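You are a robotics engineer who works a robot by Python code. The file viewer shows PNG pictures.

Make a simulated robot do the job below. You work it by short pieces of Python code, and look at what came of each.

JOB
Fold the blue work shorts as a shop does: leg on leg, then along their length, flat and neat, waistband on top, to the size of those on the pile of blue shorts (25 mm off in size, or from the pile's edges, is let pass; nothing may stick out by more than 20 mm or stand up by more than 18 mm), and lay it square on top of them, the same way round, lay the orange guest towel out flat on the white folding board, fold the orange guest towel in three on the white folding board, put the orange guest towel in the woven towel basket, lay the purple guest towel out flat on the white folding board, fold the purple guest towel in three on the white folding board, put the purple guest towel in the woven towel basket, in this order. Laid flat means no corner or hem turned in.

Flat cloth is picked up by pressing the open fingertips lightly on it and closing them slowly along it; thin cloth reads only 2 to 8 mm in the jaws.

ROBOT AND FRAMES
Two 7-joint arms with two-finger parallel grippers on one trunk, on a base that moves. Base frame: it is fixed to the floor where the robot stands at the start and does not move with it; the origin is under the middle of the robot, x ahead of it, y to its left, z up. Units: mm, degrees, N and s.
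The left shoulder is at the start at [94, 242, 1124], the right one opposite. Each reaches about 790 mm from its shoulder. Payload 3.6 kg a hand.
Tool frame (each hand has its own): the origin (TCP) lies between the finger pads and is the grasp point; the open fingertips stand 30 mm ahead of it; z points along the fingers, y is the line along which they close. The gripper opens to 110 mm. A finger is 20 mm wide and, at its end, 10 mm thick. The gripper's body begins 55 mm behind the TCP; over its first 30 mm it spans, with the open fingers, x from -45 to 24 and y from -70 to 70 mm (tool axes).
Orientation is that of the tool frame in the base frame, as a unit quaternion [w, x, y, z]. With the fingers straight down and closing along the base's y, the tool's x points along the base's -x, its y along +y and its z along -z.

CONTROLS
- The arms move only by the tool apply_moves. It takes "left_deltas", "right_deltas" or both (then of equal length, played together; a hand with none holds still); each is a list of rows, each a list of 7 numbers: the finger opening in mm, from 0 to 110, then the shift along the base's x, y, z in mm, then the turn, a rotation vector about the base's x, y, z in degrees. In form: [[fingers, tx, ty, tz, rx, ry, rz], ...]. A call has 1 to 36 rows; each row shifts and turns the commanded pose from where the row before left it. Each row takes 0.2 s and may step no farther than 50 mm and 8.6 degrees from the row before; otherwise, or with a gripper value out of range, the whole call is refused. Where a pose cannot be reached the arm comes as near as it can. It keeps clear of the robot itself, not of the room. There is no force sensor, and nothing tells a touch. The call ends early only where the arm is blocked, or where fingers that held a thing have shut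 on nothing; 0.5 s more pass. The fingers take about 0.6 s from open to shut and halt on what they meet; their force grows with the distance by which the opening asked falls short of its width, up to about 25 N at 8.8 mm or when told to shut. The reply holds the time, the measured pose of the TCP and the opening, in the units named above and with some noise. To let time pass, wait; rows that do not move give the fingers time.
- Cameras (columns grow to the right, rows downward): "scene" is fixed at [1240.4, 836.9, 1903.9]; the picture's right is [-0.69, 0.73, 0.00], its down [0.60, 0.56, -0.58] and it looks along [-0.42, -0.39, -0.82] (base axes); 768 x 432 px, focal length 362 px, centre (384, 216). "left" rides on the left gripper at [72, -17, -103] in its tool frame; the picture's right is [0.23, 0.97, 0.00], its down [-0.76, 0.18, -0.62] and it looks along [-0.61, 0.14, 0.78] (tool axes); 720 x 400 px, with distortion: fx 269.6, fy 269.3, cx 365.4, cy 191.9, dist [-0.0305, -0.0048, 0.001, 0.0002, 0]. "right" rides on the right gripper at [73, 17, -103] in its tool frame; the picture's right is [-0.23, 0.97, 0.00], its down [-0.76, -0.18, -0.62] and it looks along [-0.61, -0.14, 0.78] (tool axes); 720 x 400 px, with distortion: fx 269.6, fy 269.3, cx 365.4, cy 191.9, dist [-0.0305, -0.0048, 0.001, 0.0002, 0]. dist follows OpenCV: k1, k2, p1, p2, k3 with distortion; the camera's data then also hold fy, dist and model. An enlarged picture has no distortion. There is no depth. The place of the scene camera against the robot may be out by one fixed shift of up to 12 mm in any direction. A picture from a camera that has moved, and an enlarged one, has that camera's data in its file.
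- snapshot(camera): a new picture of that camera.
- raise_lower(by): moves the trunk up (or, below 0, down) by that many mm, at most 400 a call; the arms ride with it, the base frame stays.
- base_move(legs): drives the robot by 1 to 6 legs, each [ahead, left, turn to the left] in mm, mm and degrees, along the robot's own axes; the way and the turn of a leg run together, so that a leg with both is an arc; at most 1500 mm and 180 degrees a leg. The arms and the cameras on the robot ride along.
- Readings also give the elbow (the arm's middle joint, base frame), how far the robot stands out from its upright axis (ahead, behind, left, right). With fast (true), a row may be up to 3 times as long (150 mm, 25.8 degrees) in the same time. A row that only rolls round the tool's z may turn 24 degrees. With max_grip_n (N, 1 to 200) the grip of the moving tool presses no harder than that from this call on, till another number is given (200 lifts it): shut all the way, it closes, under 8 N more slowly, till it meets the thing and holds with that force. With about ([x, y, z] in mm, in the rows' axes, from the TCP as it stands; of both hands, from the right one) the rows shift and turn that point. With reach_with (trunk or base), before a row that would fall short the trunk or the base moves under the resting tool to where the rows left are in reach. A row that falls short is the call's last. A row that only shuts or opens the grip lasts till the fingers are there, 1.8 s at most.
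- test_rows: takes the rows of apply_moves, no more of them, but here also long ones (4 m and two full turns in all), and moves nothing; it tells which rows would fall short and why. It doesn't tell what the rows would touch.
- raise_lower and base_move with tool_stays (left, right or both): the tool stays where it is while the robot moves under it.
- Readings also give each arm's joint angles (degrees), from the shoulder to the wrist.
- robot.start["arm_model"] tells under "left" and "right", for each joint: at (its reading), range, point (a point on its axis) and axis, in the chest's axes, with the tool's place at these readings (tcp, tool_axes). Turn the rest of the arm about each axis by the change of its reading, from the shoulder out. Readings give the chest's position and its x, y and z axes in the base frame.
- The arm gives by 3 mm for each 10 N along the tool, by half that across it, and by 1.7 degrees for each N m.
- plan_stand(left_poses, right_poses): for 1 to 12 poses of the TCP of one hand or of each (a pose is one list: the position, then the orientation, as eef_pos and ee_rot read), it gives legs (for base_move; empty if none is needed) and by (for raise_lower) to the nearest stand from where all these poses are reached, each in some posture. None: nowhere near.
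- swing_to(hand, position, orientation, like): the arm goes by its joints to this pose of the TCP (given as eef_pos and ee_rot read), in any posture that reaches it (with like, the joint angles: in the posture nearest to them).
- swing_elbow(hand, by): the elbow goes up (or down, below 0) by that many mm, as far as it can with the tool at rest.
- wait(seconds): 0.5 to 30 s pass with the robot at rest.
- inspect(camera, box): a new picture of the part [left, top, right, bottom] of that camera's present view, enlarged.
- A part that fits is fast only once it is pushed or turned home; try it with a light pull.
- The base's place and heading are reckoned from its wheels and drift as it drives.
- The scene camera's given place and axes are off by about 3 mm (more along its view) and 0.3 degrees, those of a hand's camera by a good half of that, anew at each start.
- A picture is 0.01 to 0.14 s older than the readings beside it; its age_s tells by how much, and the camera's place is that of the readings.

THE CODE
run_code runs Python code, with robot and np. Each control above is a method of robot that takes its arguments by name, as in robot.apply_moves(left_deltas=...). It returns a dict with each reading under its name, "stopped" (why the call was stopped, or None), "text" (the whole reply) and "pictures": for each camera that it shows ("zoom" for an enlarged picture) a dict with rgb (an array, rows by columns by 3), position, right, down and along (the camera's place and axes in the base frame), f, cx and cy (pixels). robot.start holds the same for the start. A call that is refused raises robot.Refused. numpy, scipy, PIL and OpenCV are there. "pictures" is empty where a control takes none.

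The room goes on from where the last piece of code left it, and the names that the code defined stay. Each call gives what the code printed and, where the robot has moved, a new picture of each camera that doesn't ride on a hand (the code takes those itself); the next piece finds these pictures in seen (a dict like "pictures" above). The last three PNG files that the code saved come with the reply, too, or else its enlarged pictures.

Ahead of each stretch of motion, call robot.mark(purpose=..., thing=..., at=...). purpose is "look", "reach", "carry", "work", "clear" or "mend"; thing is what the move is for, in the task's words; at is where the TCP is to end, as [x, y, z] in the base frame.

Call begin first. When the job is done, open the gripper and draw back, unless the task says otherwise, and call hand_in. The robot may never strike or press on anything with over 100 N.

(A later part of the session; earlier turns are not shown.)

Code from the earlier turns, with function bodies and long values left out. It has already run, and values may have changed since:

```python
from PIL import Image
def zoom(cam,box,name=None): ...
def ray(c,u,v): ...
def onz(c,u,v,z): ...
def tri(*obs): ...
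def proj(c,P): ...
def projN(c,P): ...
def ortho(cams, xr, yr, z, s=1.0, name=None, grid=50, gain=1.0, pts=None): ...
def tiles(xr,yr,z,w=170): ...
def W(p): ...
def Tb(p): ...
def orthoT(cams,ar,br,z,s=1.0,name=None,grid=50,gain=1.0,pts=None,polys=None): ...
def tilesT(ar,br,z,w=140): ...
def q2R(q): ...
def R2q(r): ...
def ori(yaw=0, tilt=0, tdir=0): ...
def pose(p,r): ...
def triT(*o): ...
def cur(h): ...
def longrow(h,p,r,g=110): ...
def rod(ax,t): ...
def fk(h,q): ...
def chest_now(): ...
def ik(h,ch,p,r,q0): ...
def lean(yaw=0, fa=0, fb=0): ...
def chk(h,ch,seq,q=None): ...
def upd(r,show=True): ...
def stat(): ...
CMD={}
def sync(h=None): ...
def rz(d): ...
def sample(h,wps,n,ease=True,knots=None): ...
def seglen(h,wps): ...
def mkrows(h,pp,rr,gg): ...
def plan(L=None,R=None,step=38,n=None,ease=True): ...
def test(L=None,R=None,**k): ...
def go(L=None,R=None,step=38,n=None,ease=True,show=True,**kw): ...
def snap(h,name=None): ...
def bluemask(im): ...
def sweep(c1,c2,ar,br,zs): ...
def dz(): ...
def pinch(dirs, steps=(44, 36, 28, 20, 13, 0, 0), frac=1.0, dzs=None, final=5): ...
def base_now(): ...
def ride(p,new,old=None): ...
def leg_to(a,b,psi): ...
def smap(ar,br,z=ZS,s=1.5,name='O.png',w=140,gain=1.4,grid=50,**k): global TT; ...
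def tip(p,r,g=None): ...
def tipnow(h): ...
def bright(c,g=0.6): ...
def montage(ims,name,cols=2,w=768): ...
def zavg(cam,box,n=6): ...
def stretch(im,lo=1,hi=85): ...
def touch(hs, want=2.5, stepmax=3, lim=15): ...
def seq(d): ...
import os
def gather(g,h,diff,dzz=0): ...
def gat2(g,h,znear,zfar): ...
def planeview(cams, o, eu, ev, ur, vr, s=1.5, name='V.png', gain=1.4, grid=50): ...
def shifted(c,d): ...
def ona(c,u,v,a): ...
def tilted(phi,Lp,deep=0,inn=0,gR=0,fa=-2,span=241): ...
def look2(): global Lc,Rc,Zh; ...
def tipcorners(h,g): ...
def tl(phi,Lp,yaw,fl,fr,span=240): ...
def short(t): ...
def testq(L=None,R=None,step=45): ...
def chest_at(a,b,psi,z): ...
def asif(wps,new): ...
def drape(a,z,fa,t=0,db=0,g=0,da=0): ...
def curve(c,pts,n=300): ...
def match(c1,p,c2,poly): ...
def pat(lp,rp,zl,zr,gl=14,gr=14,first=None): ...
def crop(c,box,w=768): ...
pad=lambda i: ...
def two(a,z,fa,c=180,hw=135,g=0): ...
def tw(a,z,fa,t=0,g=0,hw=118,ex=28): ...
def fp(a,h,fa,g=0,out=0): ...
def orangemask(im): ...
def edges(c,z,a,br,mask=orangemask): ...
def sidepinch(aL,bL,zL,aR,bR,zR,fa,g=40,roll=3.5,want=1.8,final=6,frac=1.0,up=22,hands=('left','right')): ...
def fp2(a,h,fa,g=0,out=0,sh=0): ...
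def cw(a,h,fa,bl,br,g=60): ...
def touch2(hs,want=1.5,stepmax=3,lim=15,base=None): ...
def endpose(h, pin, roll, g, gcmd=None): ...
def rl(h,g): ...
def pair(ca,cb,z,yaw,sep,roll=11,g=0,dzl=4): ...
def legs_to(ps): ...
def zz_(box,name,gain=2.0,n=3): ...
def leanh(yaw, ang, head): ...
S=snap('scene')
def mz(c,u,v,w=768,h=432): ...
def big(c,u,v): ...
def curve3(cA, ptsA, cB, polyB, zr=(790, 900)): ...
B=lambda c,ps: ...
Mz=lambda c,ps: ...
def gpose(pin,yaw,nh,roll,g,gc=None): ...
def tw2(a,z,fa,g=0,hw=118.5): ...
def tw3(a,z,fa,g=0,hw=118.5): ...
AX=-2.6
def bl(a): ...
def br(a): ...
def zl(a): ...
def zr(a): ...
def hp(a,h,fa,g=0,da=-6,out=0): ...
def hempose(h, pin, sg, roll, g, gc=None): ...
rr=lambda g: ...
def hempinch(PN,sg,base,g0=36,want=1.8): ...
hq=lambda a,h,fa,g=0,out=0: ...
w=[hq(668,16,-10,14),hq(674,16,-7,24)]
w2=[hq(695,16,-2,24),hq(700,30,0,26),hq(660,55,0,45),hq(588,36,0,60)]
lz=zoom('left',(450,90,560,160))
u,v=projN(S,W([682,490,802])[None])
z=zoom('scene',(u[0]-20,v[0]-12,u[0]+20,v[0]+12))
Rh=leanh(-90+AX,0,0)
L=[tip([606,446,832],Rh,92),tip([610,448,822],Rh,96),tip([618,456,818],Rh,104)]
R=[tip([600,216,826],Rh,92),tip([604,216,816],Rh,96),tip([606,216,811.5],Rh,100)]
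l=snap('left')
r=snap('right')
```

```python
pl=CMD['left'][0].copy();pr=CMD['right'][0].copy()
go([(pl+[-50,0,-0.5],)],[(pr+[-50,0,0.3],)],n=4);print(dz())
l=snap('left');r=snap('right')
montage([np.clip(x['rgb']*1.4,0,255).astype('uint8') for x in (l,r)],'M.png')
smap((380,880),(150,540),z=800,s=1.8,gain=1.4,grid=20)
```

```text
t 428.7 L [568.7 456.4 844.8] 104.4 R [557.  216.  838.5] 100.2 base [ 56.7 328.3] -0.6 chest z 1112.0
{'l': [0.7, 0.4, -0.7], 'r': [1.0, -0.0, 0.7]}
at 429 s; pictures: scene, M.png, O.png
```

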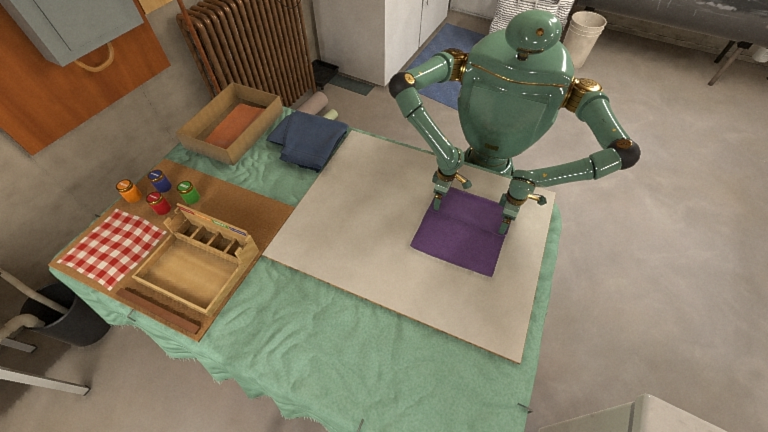

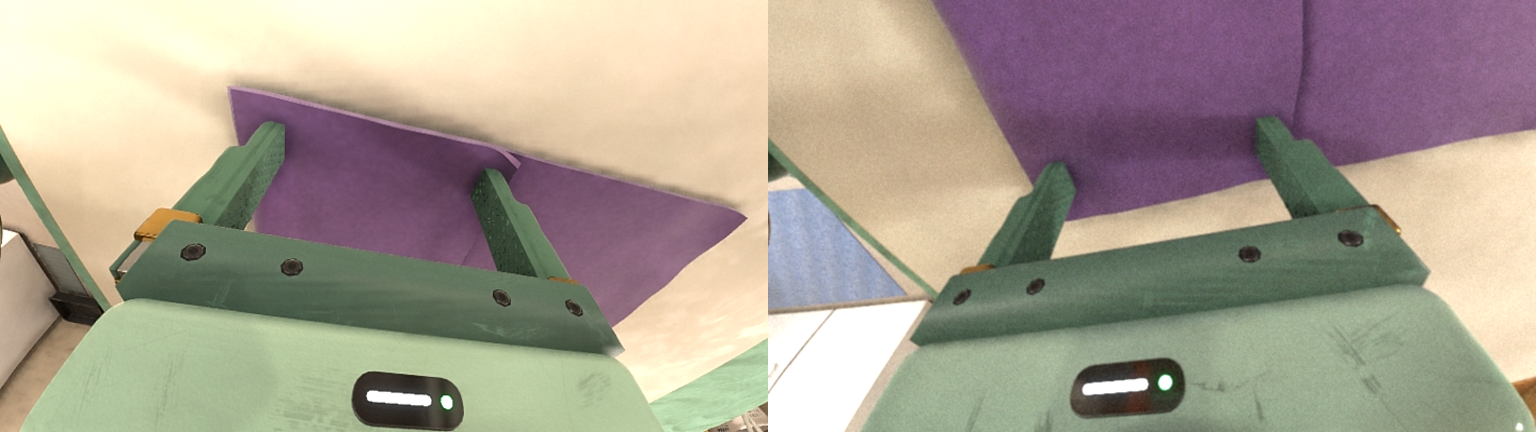

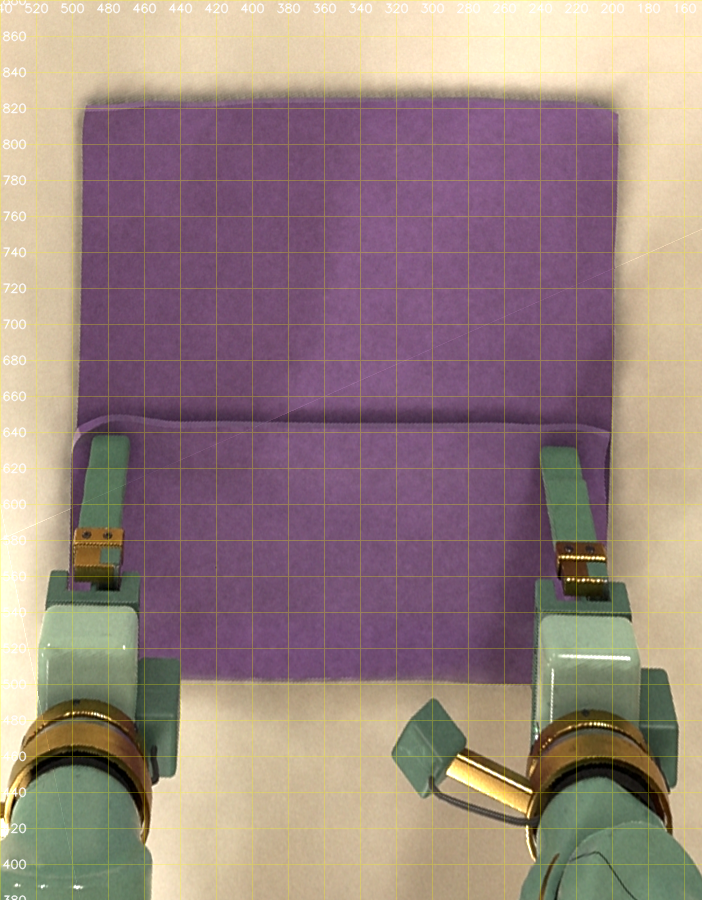

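```python
pl=CMD['left'][0].copy();pr=CMD['right'][0].copy()
go([(pl+[-96,0,-0.9],)],[(pr+[-95,0,0.3],)],n=6);print(dz())
robot.mark(purpose='reach',thing='purple guest towel',at=W([710,434,842]).tolist())
pl=CMD['left'][0].copy();pr=CMD['right'][0].copy()
PF={'left':np.array([715-27,436,zl(700)+1.]),'right':np.array([710-27,205,zr(700)+1.])}
L=[(pl+[2,0,22],),tip([590,446,870],leanh(-90+AX,2,180),60),hempose('left',PF['left']+[0,0,32],-1,rr(36),36)]
R=[(pr+[2,0,22],),tip([585,211,864],leanh(-90+AX,2,180),60),hempose('right',PF['right']+[0,0,32],-1,rr(36),36)]
if test(L,R,step=32): go(L,R,step=32);print(dz())
l=snap('left');r=snap('right')
orthoT([l],(640,760),(380,500),814,5,'OL.png',grid=10,gain=1.3)
orthoT([r],(640,760),(150,270),805,5,'OR.png',grid=10,gain=1.3)
a_=[np.array(Image.open(x)) for x in('OL.png','OR.png')];Image.fromarray(np.hstack(a_)).save('V.png');[os.remove(x) for x in('OL.png','OR.png')]
montage([np.clip(x['rgb']*1.4,0,255).astype('uint8') for x in (l,r)],'M.png')
smap((340,780),(150,540),z=800,s=1.8,gain=1.4,grid=20)
```

```text
t 430.3 L [472.1 456.8 843.8] 104.4 R [462.3 216.2 839.1] 100.2 base [ 56.7 328.4] -0.6 chest z 1112.2
{'l': [0.1, 0.8, -0.8], 'r': [1.3, 0.2, 1.0]}
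9 rows: every row is in reach
t 433.0 L [708.7 434.7 870.8] 36.1 R [704.1 204.1 865.3] 36.4 base [ 56.7 328.3] -0.6 chest z 1112.2
{'l': [-0.2, -0.4, -1.9], 'r': [0.2, 0.1, -0.0]}
at 433 s; pictures: scene, V.png, M.png, O.png
```

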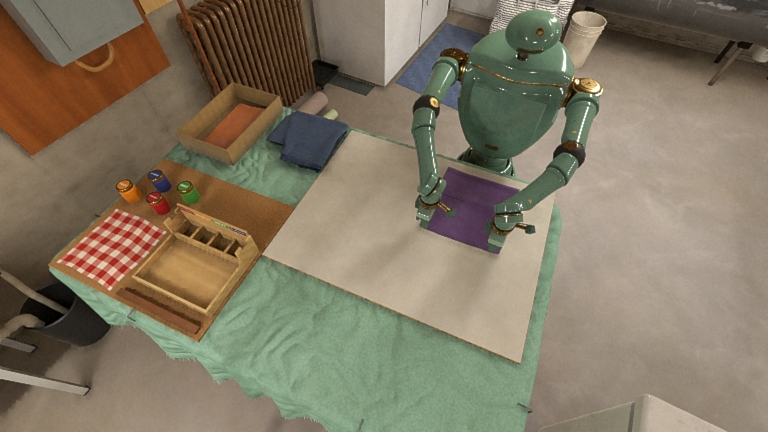

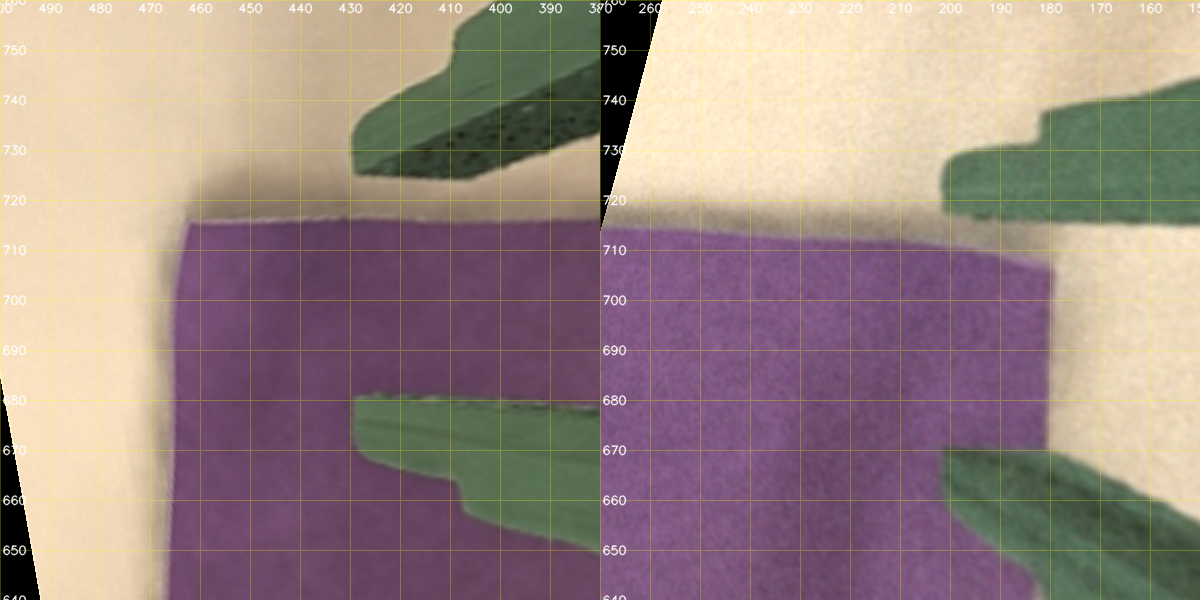

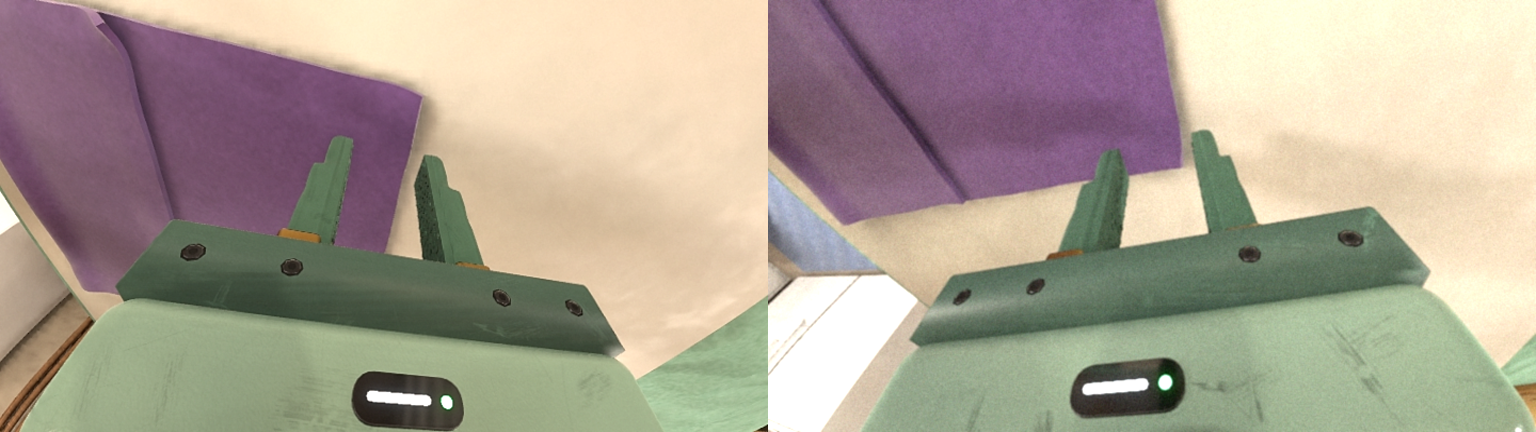

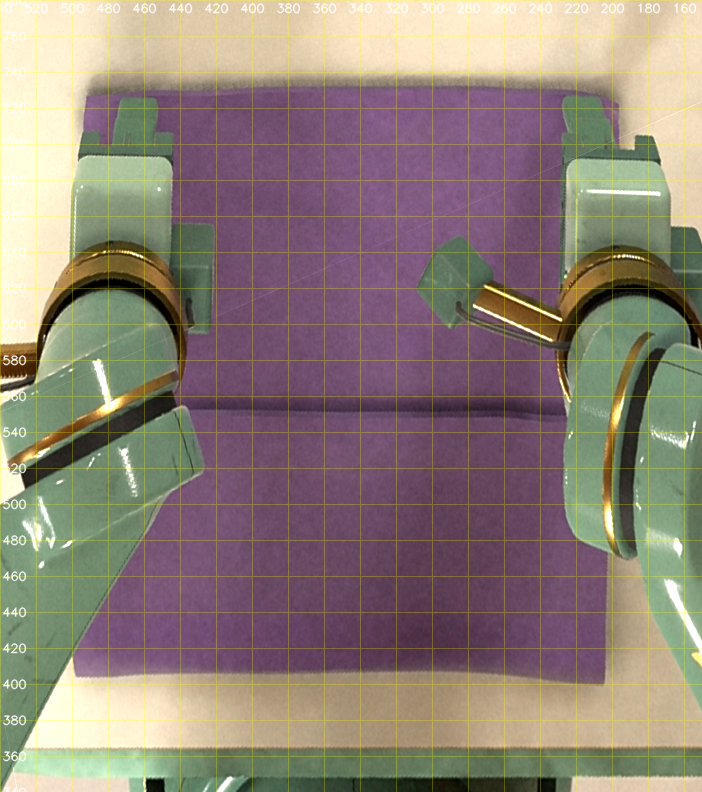

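```python
lz0=zoom('left',(50,0,160,62))
PF={'left':np.array([689,440,zl(700)+2.5]),'right':np.array([684,205,zr(700)+1.])}
hempinch(PF,-1,{'left':-1.9,'right':-0.1},want=1.9)
lz=zoom('left',(260,60,480,220));rz_=zoom('right',(240,60,460,220));z=zoom('scene',(400,190,540,270))
montage([np.clip(x['rgb']*1.5,0,255).astype('uint8') for x in (lz,rz_,z,lz0)],'M.png')
```

```text
2 rows: every row is in reach
{'l': [0.1, -0.3, -1.4], 'r': [0.1, -0.1, -0.7]}
{'l': [-0.0, 0.4, -0.3], 'r': [0.1, -0.1, -0.0]}
{'l': [-0.0, 0.3, -0.3], 'r': [0.2, 0.0, 1.5]}
t 434.8 L [709.8 439.4 841.4] 36.1 R [705.1 204.1 832.3] 36.4 base [ 56.7 328.4] -0.6 chest z 1112.1
{'left': np.float64(-0.9), 'right': np.float64(-2.9)}
t 436.3 L [697.8 439.2 842.4] 8.1 R [692.5 205.  832.8] 8.1 base [ 56.7 328.4] -0.6 chest z 1112.0
{'l': [1.0, -0.5, 0.0], 'r': [0.8, 0.4, 1.3]}
at 436 s; pictures: scene, M.png
```

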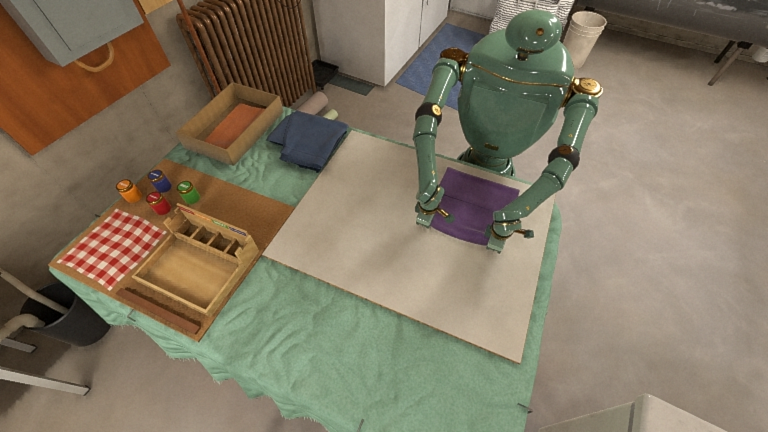

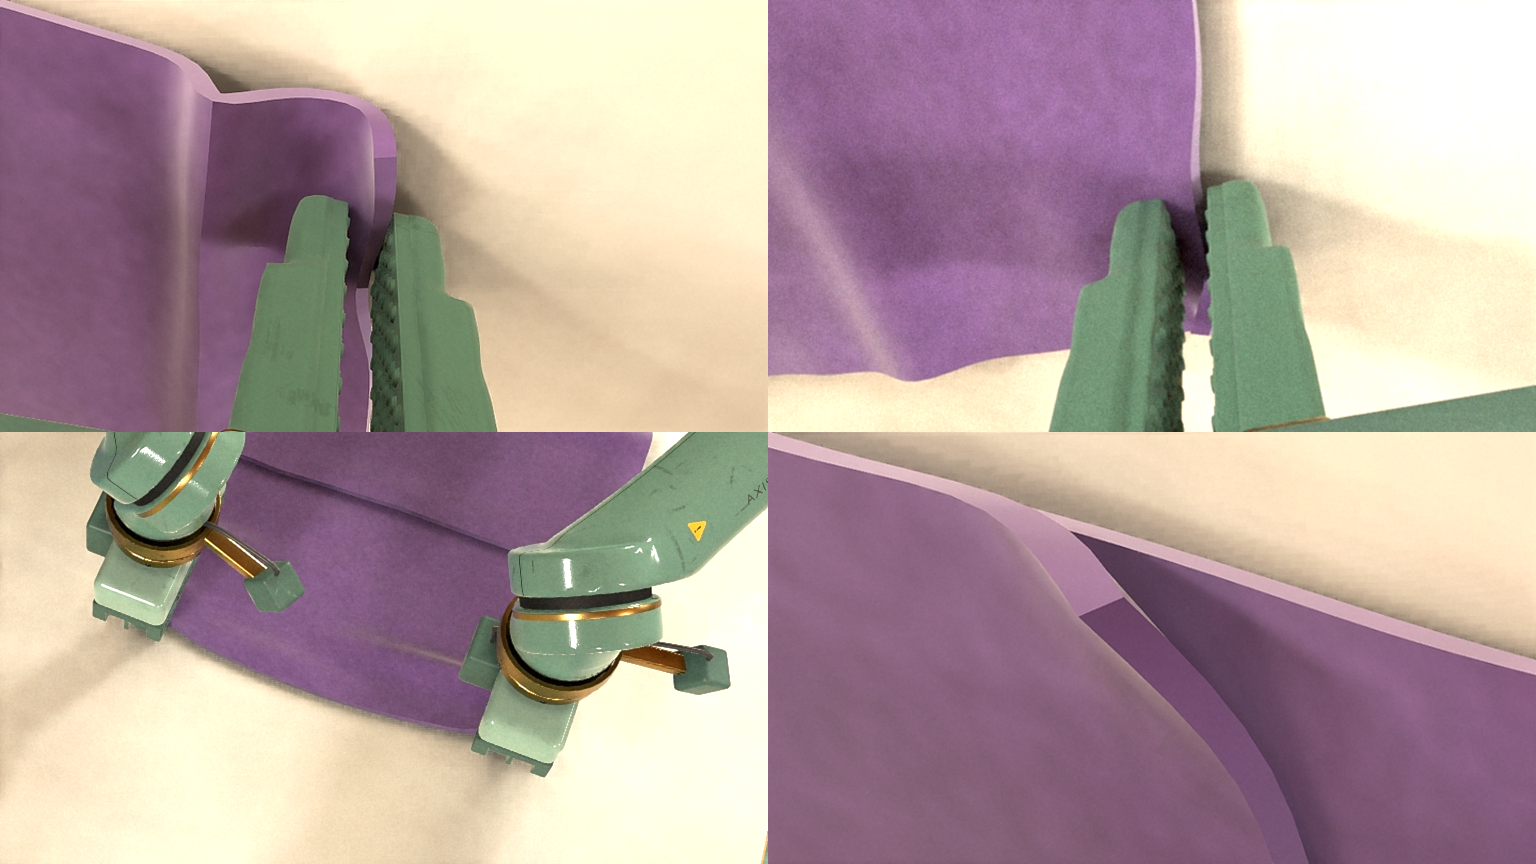

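```python
r_=robot.snapshot(camera='right');print({k:v for k,v in r_.items() if 'gripper' in k or k=='clock'})
lz=zoom('left',(300,100,420,200));rz_=zoom('right',(300,100,420,200))
montage([np.clip(x['rgb']*1.7,0,255).astype('uint8') for x in (lz,rz_)],'M.png')
```

```text
{}
at 436 s; pictures: M.png
```

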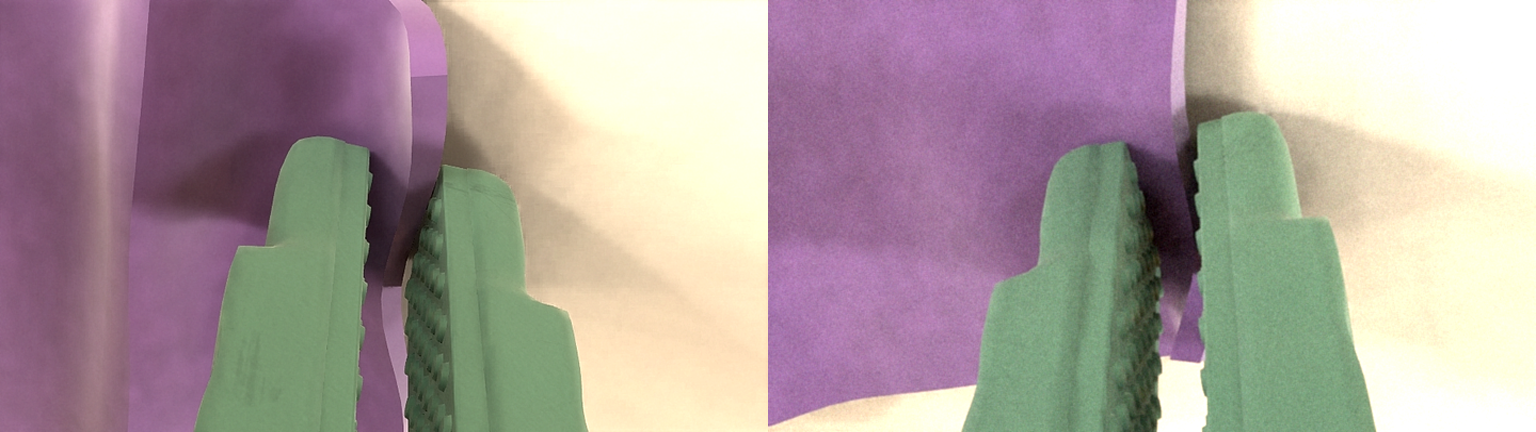

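```python
robot.mark(purpose='mend',thing='purple guest towel',at=W([705,440,842]).tolist())
oo={'left':-0.9,'right':-2.9}
rr2=lambda g,d=3.3:np.degrees(np.arcsin(d/(max(g,16)+10)))
seq({h:[hempose(h,PF[h]+[0,0,oo[h]+z_],-1,r_,g) for g,z_,r_ in[(20,2,8),(30,7,6),(36,12,rr2(36))]] for h in CMD});print(dz())
l=snap('left');r=snap('right')
orthoT([l],(640,760),(380,500),814,5,'OL.png',grid=10,gain=1.3)
orthoT([r],(640,760),(150,270),805,5,'OR.png',grid=10,gain=1.3)
a_=[np.array(Image.open(x)) for x in('OL.png','OR.png')];Image.fromarray(np.hstack(a_)).save('V.png');[os.remove(x) for x in('OL.png','OR.png')]
lz=zoom('left',(260,60,480,220));rz_=zoom('right',(240,60,460,220))
montage([np.clip(x['rgb']*1.5,0,255).astype('uint8') for x in (lz,rz_)],'M.png')
```

```text
t 437.5 L [708.8 439.1 852.2] 36.1 R [703.9 204.1 842.7] 36.1 base [ 56.7 328.3] -0.6 chest z 1112.0
{'l': [-0.3, 0.0, -1.7], 'r': [-0.1, -0.0, -0.3]}
at 437 s; pictures: scene, V.png, M.png
```

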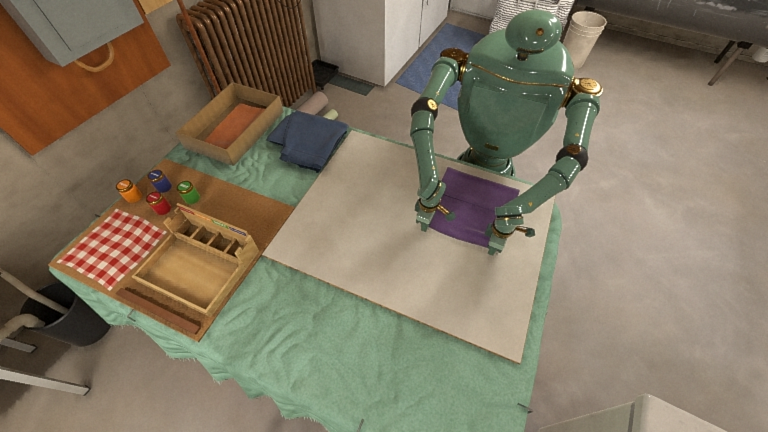

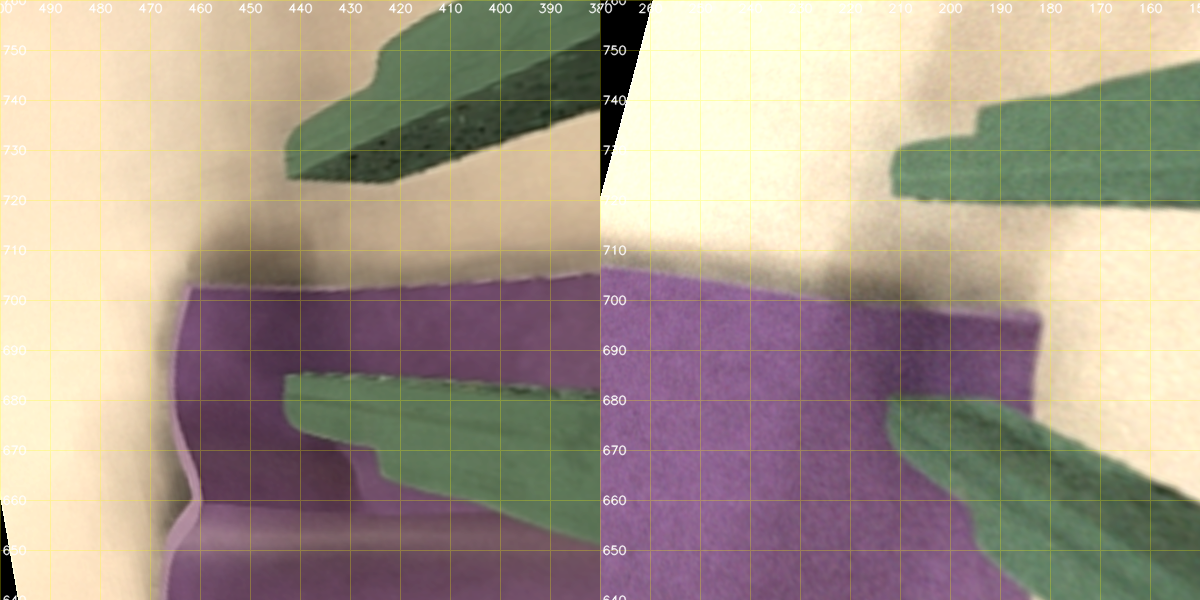

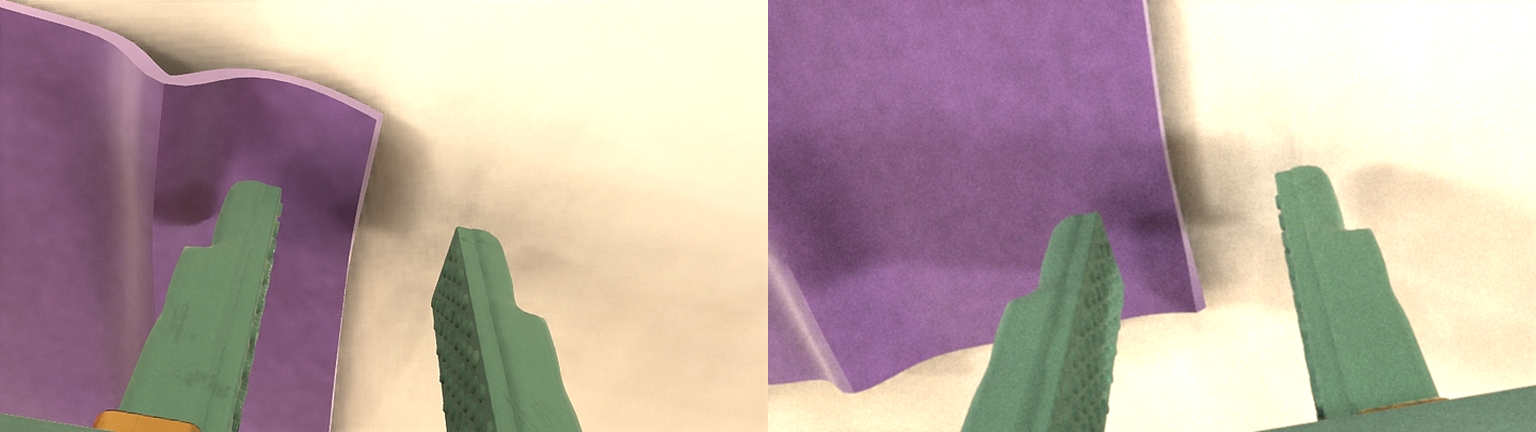

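```python
PF={'left':np.array([677,440,zl(700)+2.5]),'right':np.array([673,206,zr(700)+1.])}
LR=[[hempose(h,PF[h]+[0,0,oo[h]+9],-1,rr2(34,3.0),34),hempose(h,PF[h]+[0,0,oo[h]-0.8],-1,rr2(34,3.0),34)] for h in('left','right')]
go(*LR,n=3);print(dz())
touch2(['left','right'],want=2.2,stepmax=1.5,lim=5,base={'left':-1.8,'right':-0.2})
o={h:CMD[h][0][2]-hempose(h,PF[h],-1,rr2(34,3.0),34)[0][2] for h in CMD};print(o)
seq({h:[hempose(h,PF[h]+[0,0,o[h]],-1,rr2(g,3.0),g) for g in(29,24,19,15)] for h in CMD});print(dz())
lz=zoom('left',(280,80,440,200));rz_=zoom('right',(280,80,440,200))
montage([np.clip(x['rgb']*1.7,0,255).astype('uint8') for x in (lz,rz_)],'M.png')
```

```text
t 438.4 L [695.5 439.2 840.6] 33.0 R [691.9 205.2 832.1] 33.0 base [ 56.7 328.4] -0.6 chest z 1112.1
{'l': [-0.5, 0.1, -0.7], 'r': [-0.1, 0.1, 1.7]}
{'l': [-0.1, -0.0, -0.1], 'r': [0.2, 0.1, 1.8]}
t 438.8 L [695.9 439.1 840.1] 33.3 R [692.2 205.2 832.2] 33.3 base [ 56.7 328.4] -0.6 chest z 1112.1
{'left': np.float64(-2.771096455883594), 'right': np.float64(-3.700000000000159)}
t 440.0 L [688.4 439.9 840.2] 14.6 R [684.7 205.6 832.5] 16.5 base [ 56.7 328.4] -0.6 chest z 1111.9
{'l': [0.5, 0.4, -0.2], 'r': [0.8, 0.1, 2.0]}
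at 440 s; pictures: scene, M.png
```

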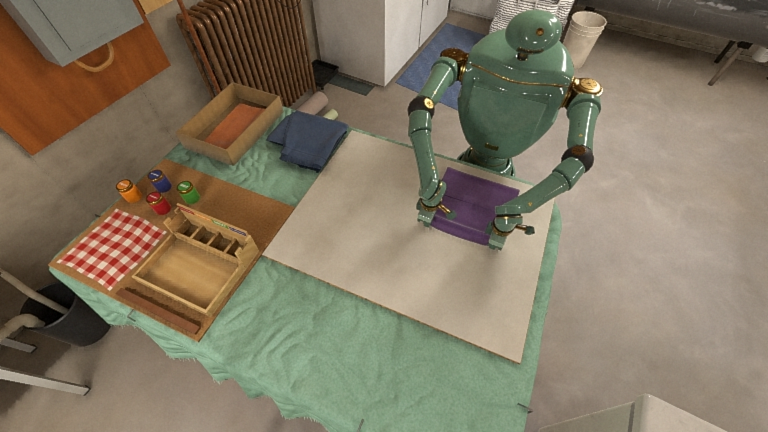

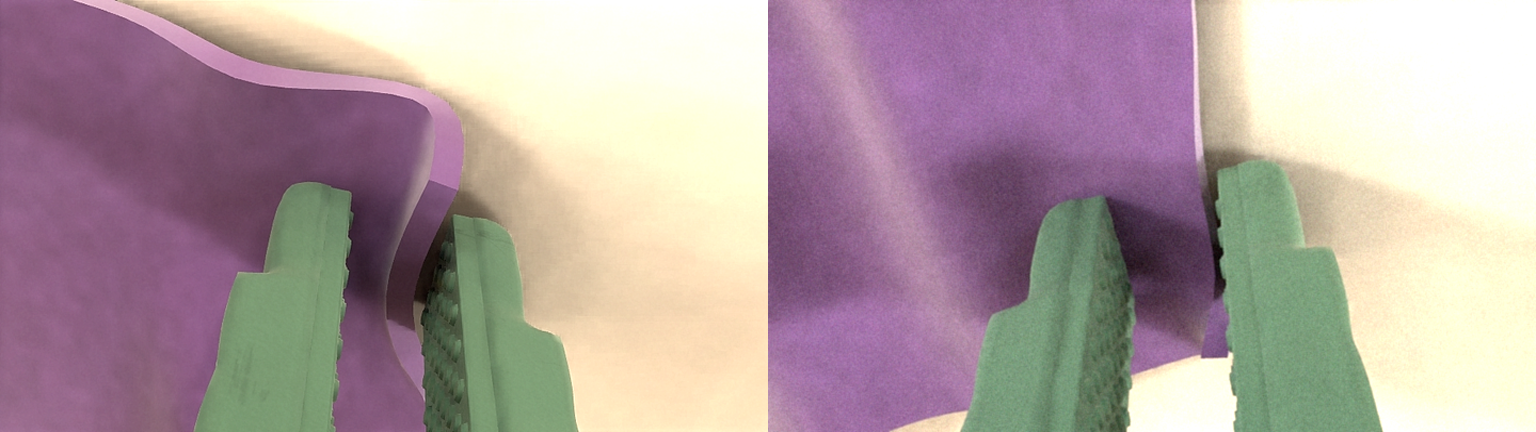

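```python
r=snap('right');rz_=zoom('right',(300,100,400,180))
orthoT([r],(600,730),(150,290),805,5,'OR.png',grid=10,gain=1.5)
Image.fromarray(np.clip(rz_['rgb']*2.2,0,255).astype('uint8')).resize((1380,776),Image.LANCZOS).save('Z.png')
```

```text
at 440 s; pictures: OR.png, Z.png
```

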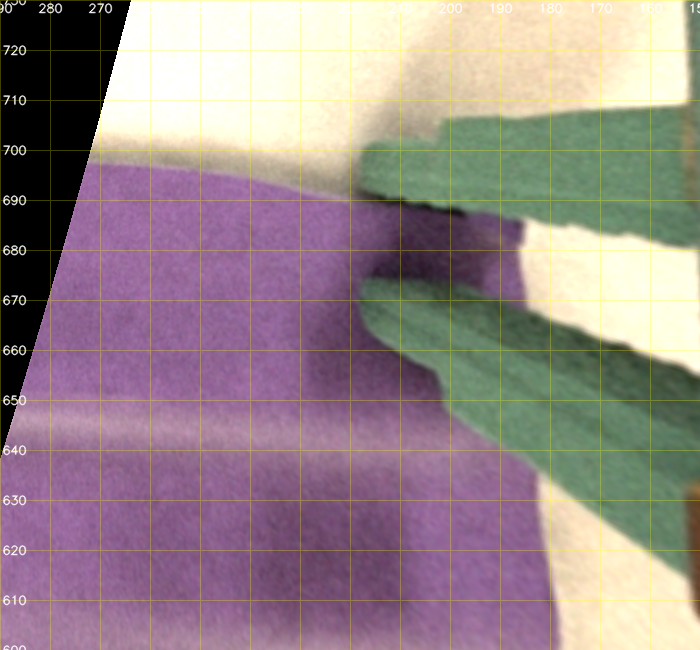

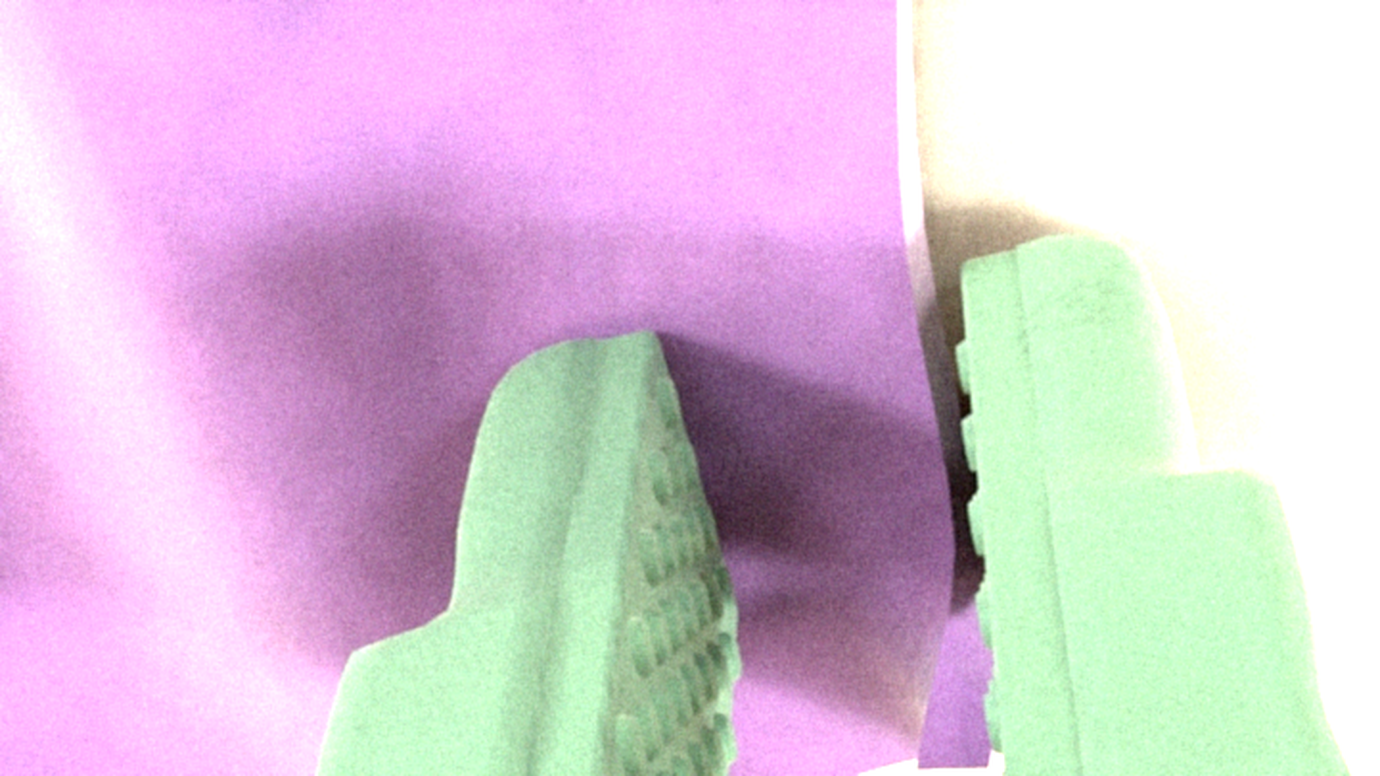

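```python
PR2=np.array([653,206,zr(700)+1.])
Lq=[hempose('left',PF['left']+[0,0,o['left']],-1,rr2(g,3.0),g,gc) for g,gc in[(12,12),(7,0),(5,0),(5,0),(5,0)]]
Rq=[hempose('right',PF['right']+[0,0,o['right']+4],-1,5,24),hempose('right',(PF['right']+PR2)/2+[0,0,o['right']+13],-1,4,36),hempose('right',PR2+[0,0,o['right']+15],-1,rr2(48,2.5),48),hempose('right',PR2+[0,0,o['right']+7],-1,rr2(48,2.5),48),hempose('right',PR2+[0,0,o['right']-0.3],-1,rr2(48,2.5),48)]
seq({'left':Lq,'right':Rq});print(dz())
touch2(['right'],want=2.6,stepmax=1.5,lim=5,base={'right':-0.2})
lz=zoom('left',(280,80,440,200));rz_=zoom('right',(260,70,460,210))
montage([np.clip(x['rgb']*1.7,0,255).astype('uint8') for x in (lz,rz_)],'M.png')
r=snap('right');orthoT([r],(600,730),(150,290),805,5,'OR.png',grid=10,gain=1.5)
```

```text
t 441.3 L [683.2 440.5 840.8] 4.5 R [678.5 204.9 832.5] 47.3 base [ 56.7 328.3] -0.6 chest z 1112.0
{'l': [0.3, 0.7, -0.1], 'r': [0.2, 0.0, 2.3]}
t 441.3 L [683.2 440.5 840.8] 4.5 R [678.5 204.9 832.5] 47.3 base [ 56.7 328.3] -0.6 chest z 1112.0
at 441 s; pictures: scene, M.png, OR.png
```

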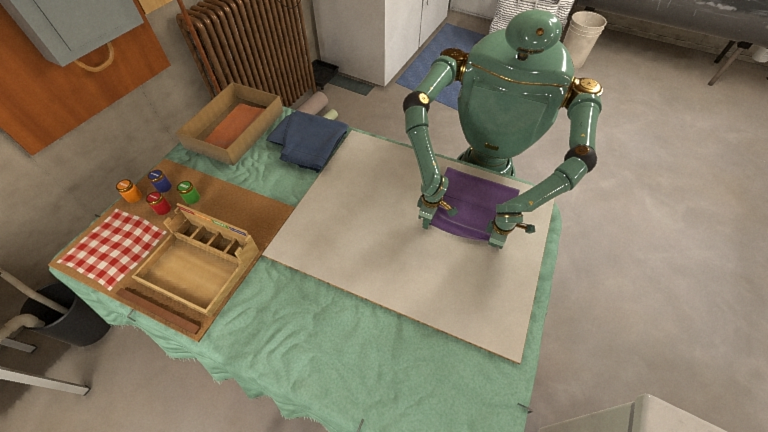

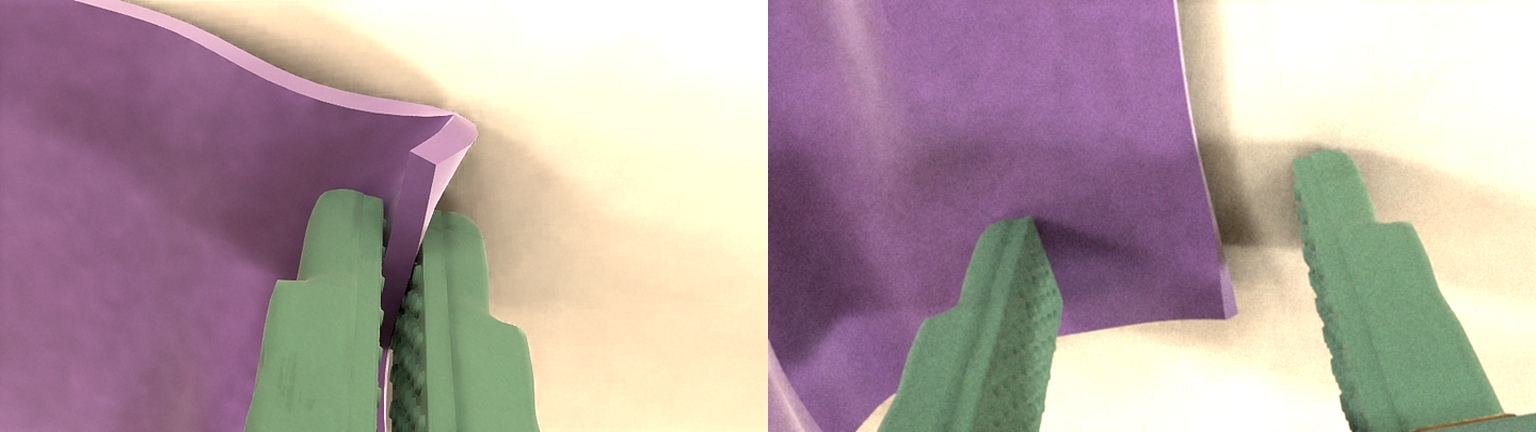

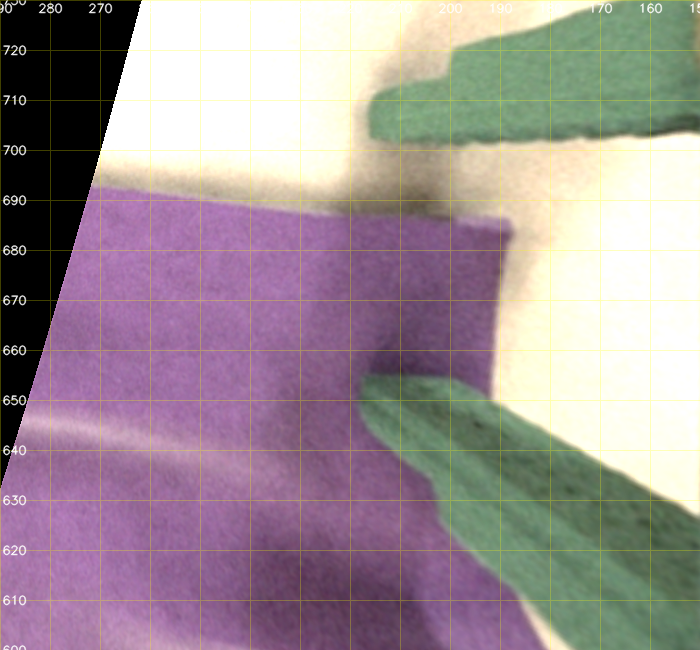

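```python
oR=CMD['right'][0][2]-hempose('right',PR2,-1,rr2(48,2.5),48)[0][2]-1.8;print(oR)
seq({'right':[hempose('right',PR2+[0,0,oR],-1,r_,g) for g,r_ in[(42,2.7),(36,3),(31,2.5),(26,0.5),(21,-2)]]});print(dz())
rz_=zoom('right',(280,80,440,200));Image.fromarray(np.clip(rz_['rgb']*1.9,0,255).astype('uint8')).resize((1100,618),Image.LANCZOS).save('Z.png')
```

```text
-5.8000000000001135
t 442.5 L [682.7 440.3 840.8] 4.5 R [664.7 206.2 833.9] 20.4 base [ 56.8 328.4] -0.6 chest z 1111.5
{'l': [-0.2, 0.6, -0.1], 'r': [2.3, 0.6, 4.1]}
at 443 s; pictures: scene, Z.png
```

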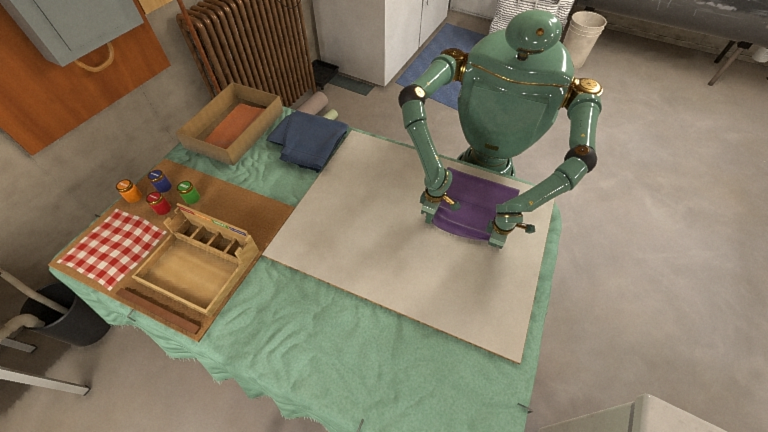

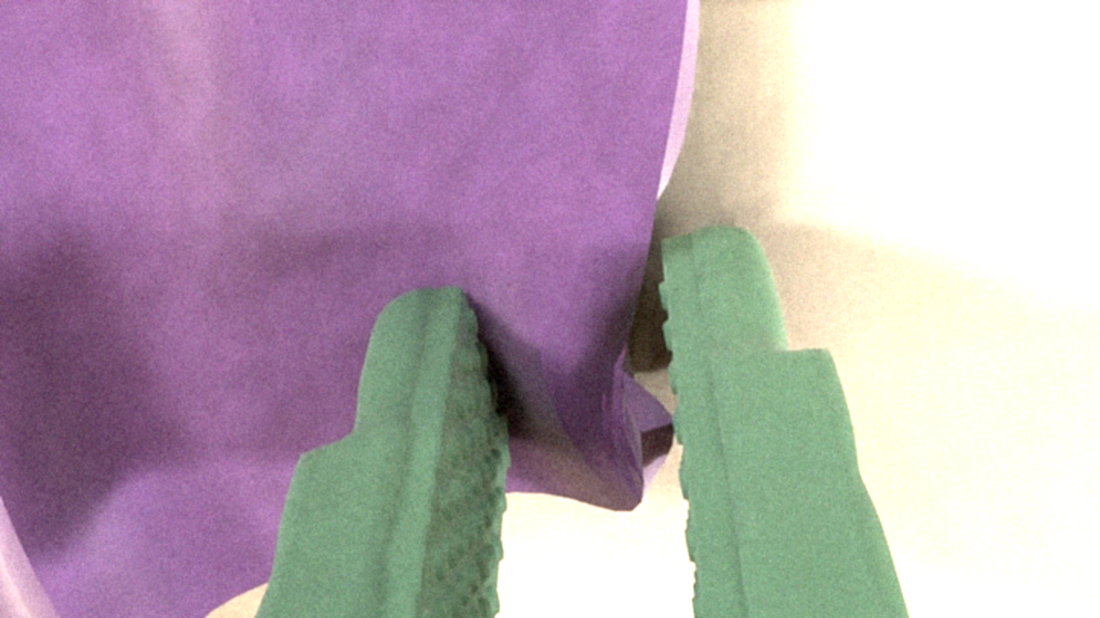

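```python
seq({'right':[hempose('right',PR2+[0,0,oR+z_],-1,r_,g,gc) for g,r_,gc,z_ in[(16,0,16,0),(12,2,12,0.3),(7,3,0,0.6),(6,3,0,1.2),(6,3,0,1.6)]]});print(dz())
rz_=zoom('right',(280,80,440,200));Image.fromarray(np.clip(rz_['rgb']*1.9,0,255).astype('uint8')).resize((1100,618),Image.LANCZOS).save('Z.png')
print(tipnow('left'),tipnow('right'))
```

```text
t 443.7 L [682.7 440.3 840.6] 4.5 R [659.  206.4 833.5] 4.5 base [ 56.7 328.4] -0.6 chest z 1111.4
{'l': [-0.2, 0.6, -0.3], 'r': [1.4, 0.6, 2.6]}
[679.5 440.4 810.8] [657.6 206.4 803.5]
at 444 s; pictures: scene, Z.png
```

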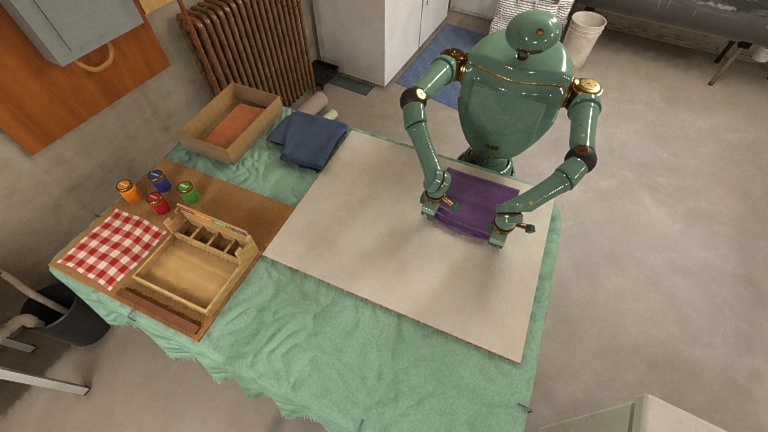

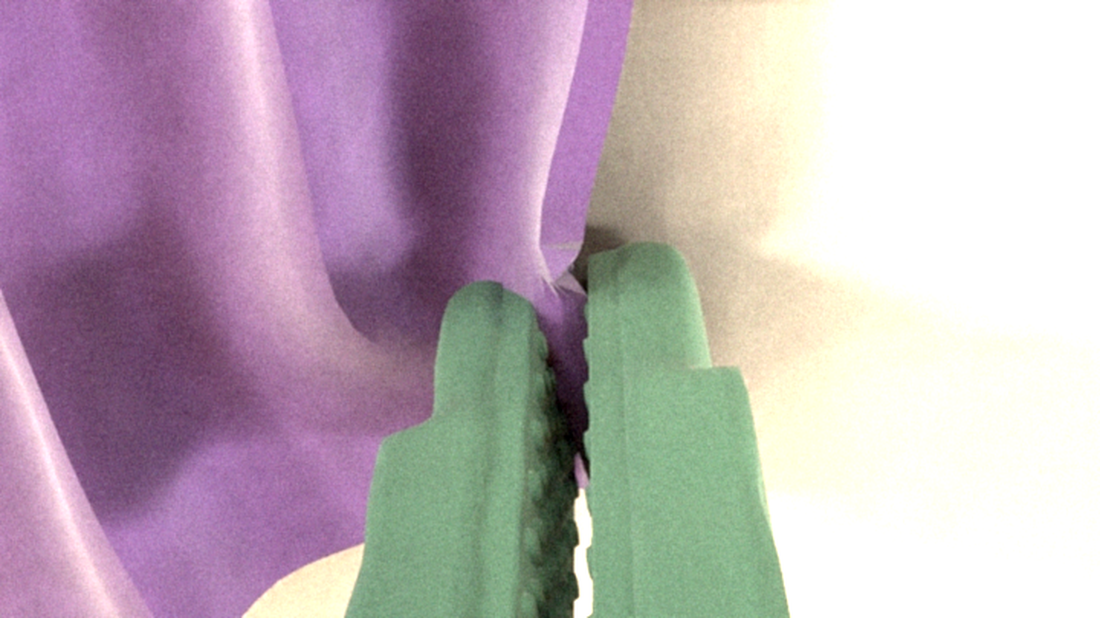

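```python
robot.mark(purpose='work',thing='purple guest towel',at=W([420,449,860]).tolist())
def hf(a,h,fa,g=0,sp=0):
    f=(690-a)/265.
    return tip([a,440.5+8.5*f,zl(a)+1.5+h],leanh(-90+AX,fa,AX),g),tip([a-12+13*f,199+9*f+sp,zr(a)+h],leanh(-90+AX,fa,AX),g)
w=[hf(682,22,-5,sp=4),hf(662,54,-3),hf(614,94,0),hf(553,112,3),hf(492,78,8)]
w3=[hf(446,38,11),hf(426,20,12)]
if test([x[0] for x in w+w3],[x[1] for x in w+w3],step=22):
    go([x[0] for x in w],[x[1] for x in w],step=22);print(dz())
l=snap('left');r=snap('right');z=zoom('scene',(400,140,560,250))
montage([np.clip(x['rgb']*1.4,0,255).astype('uint8') for x in (l,r,z)],'M.png')
smap((340,700),(150,540),z=804,s=1.8,gain=1.4,grid=20)
```

```text
17 rows: every row is in reach
t 446.7 L [487.3 447.  916.7] 3.6 R [485.  206.  912.4] 4.2 base [ 56.7 328.4] -0.6 chest z 1112.0
{'l': [-0.5, -0.0, -2.3], 'r': [-0.6, 0.1, -0.4]}
at 447 s; pictures: scene, M.png, O.png
```

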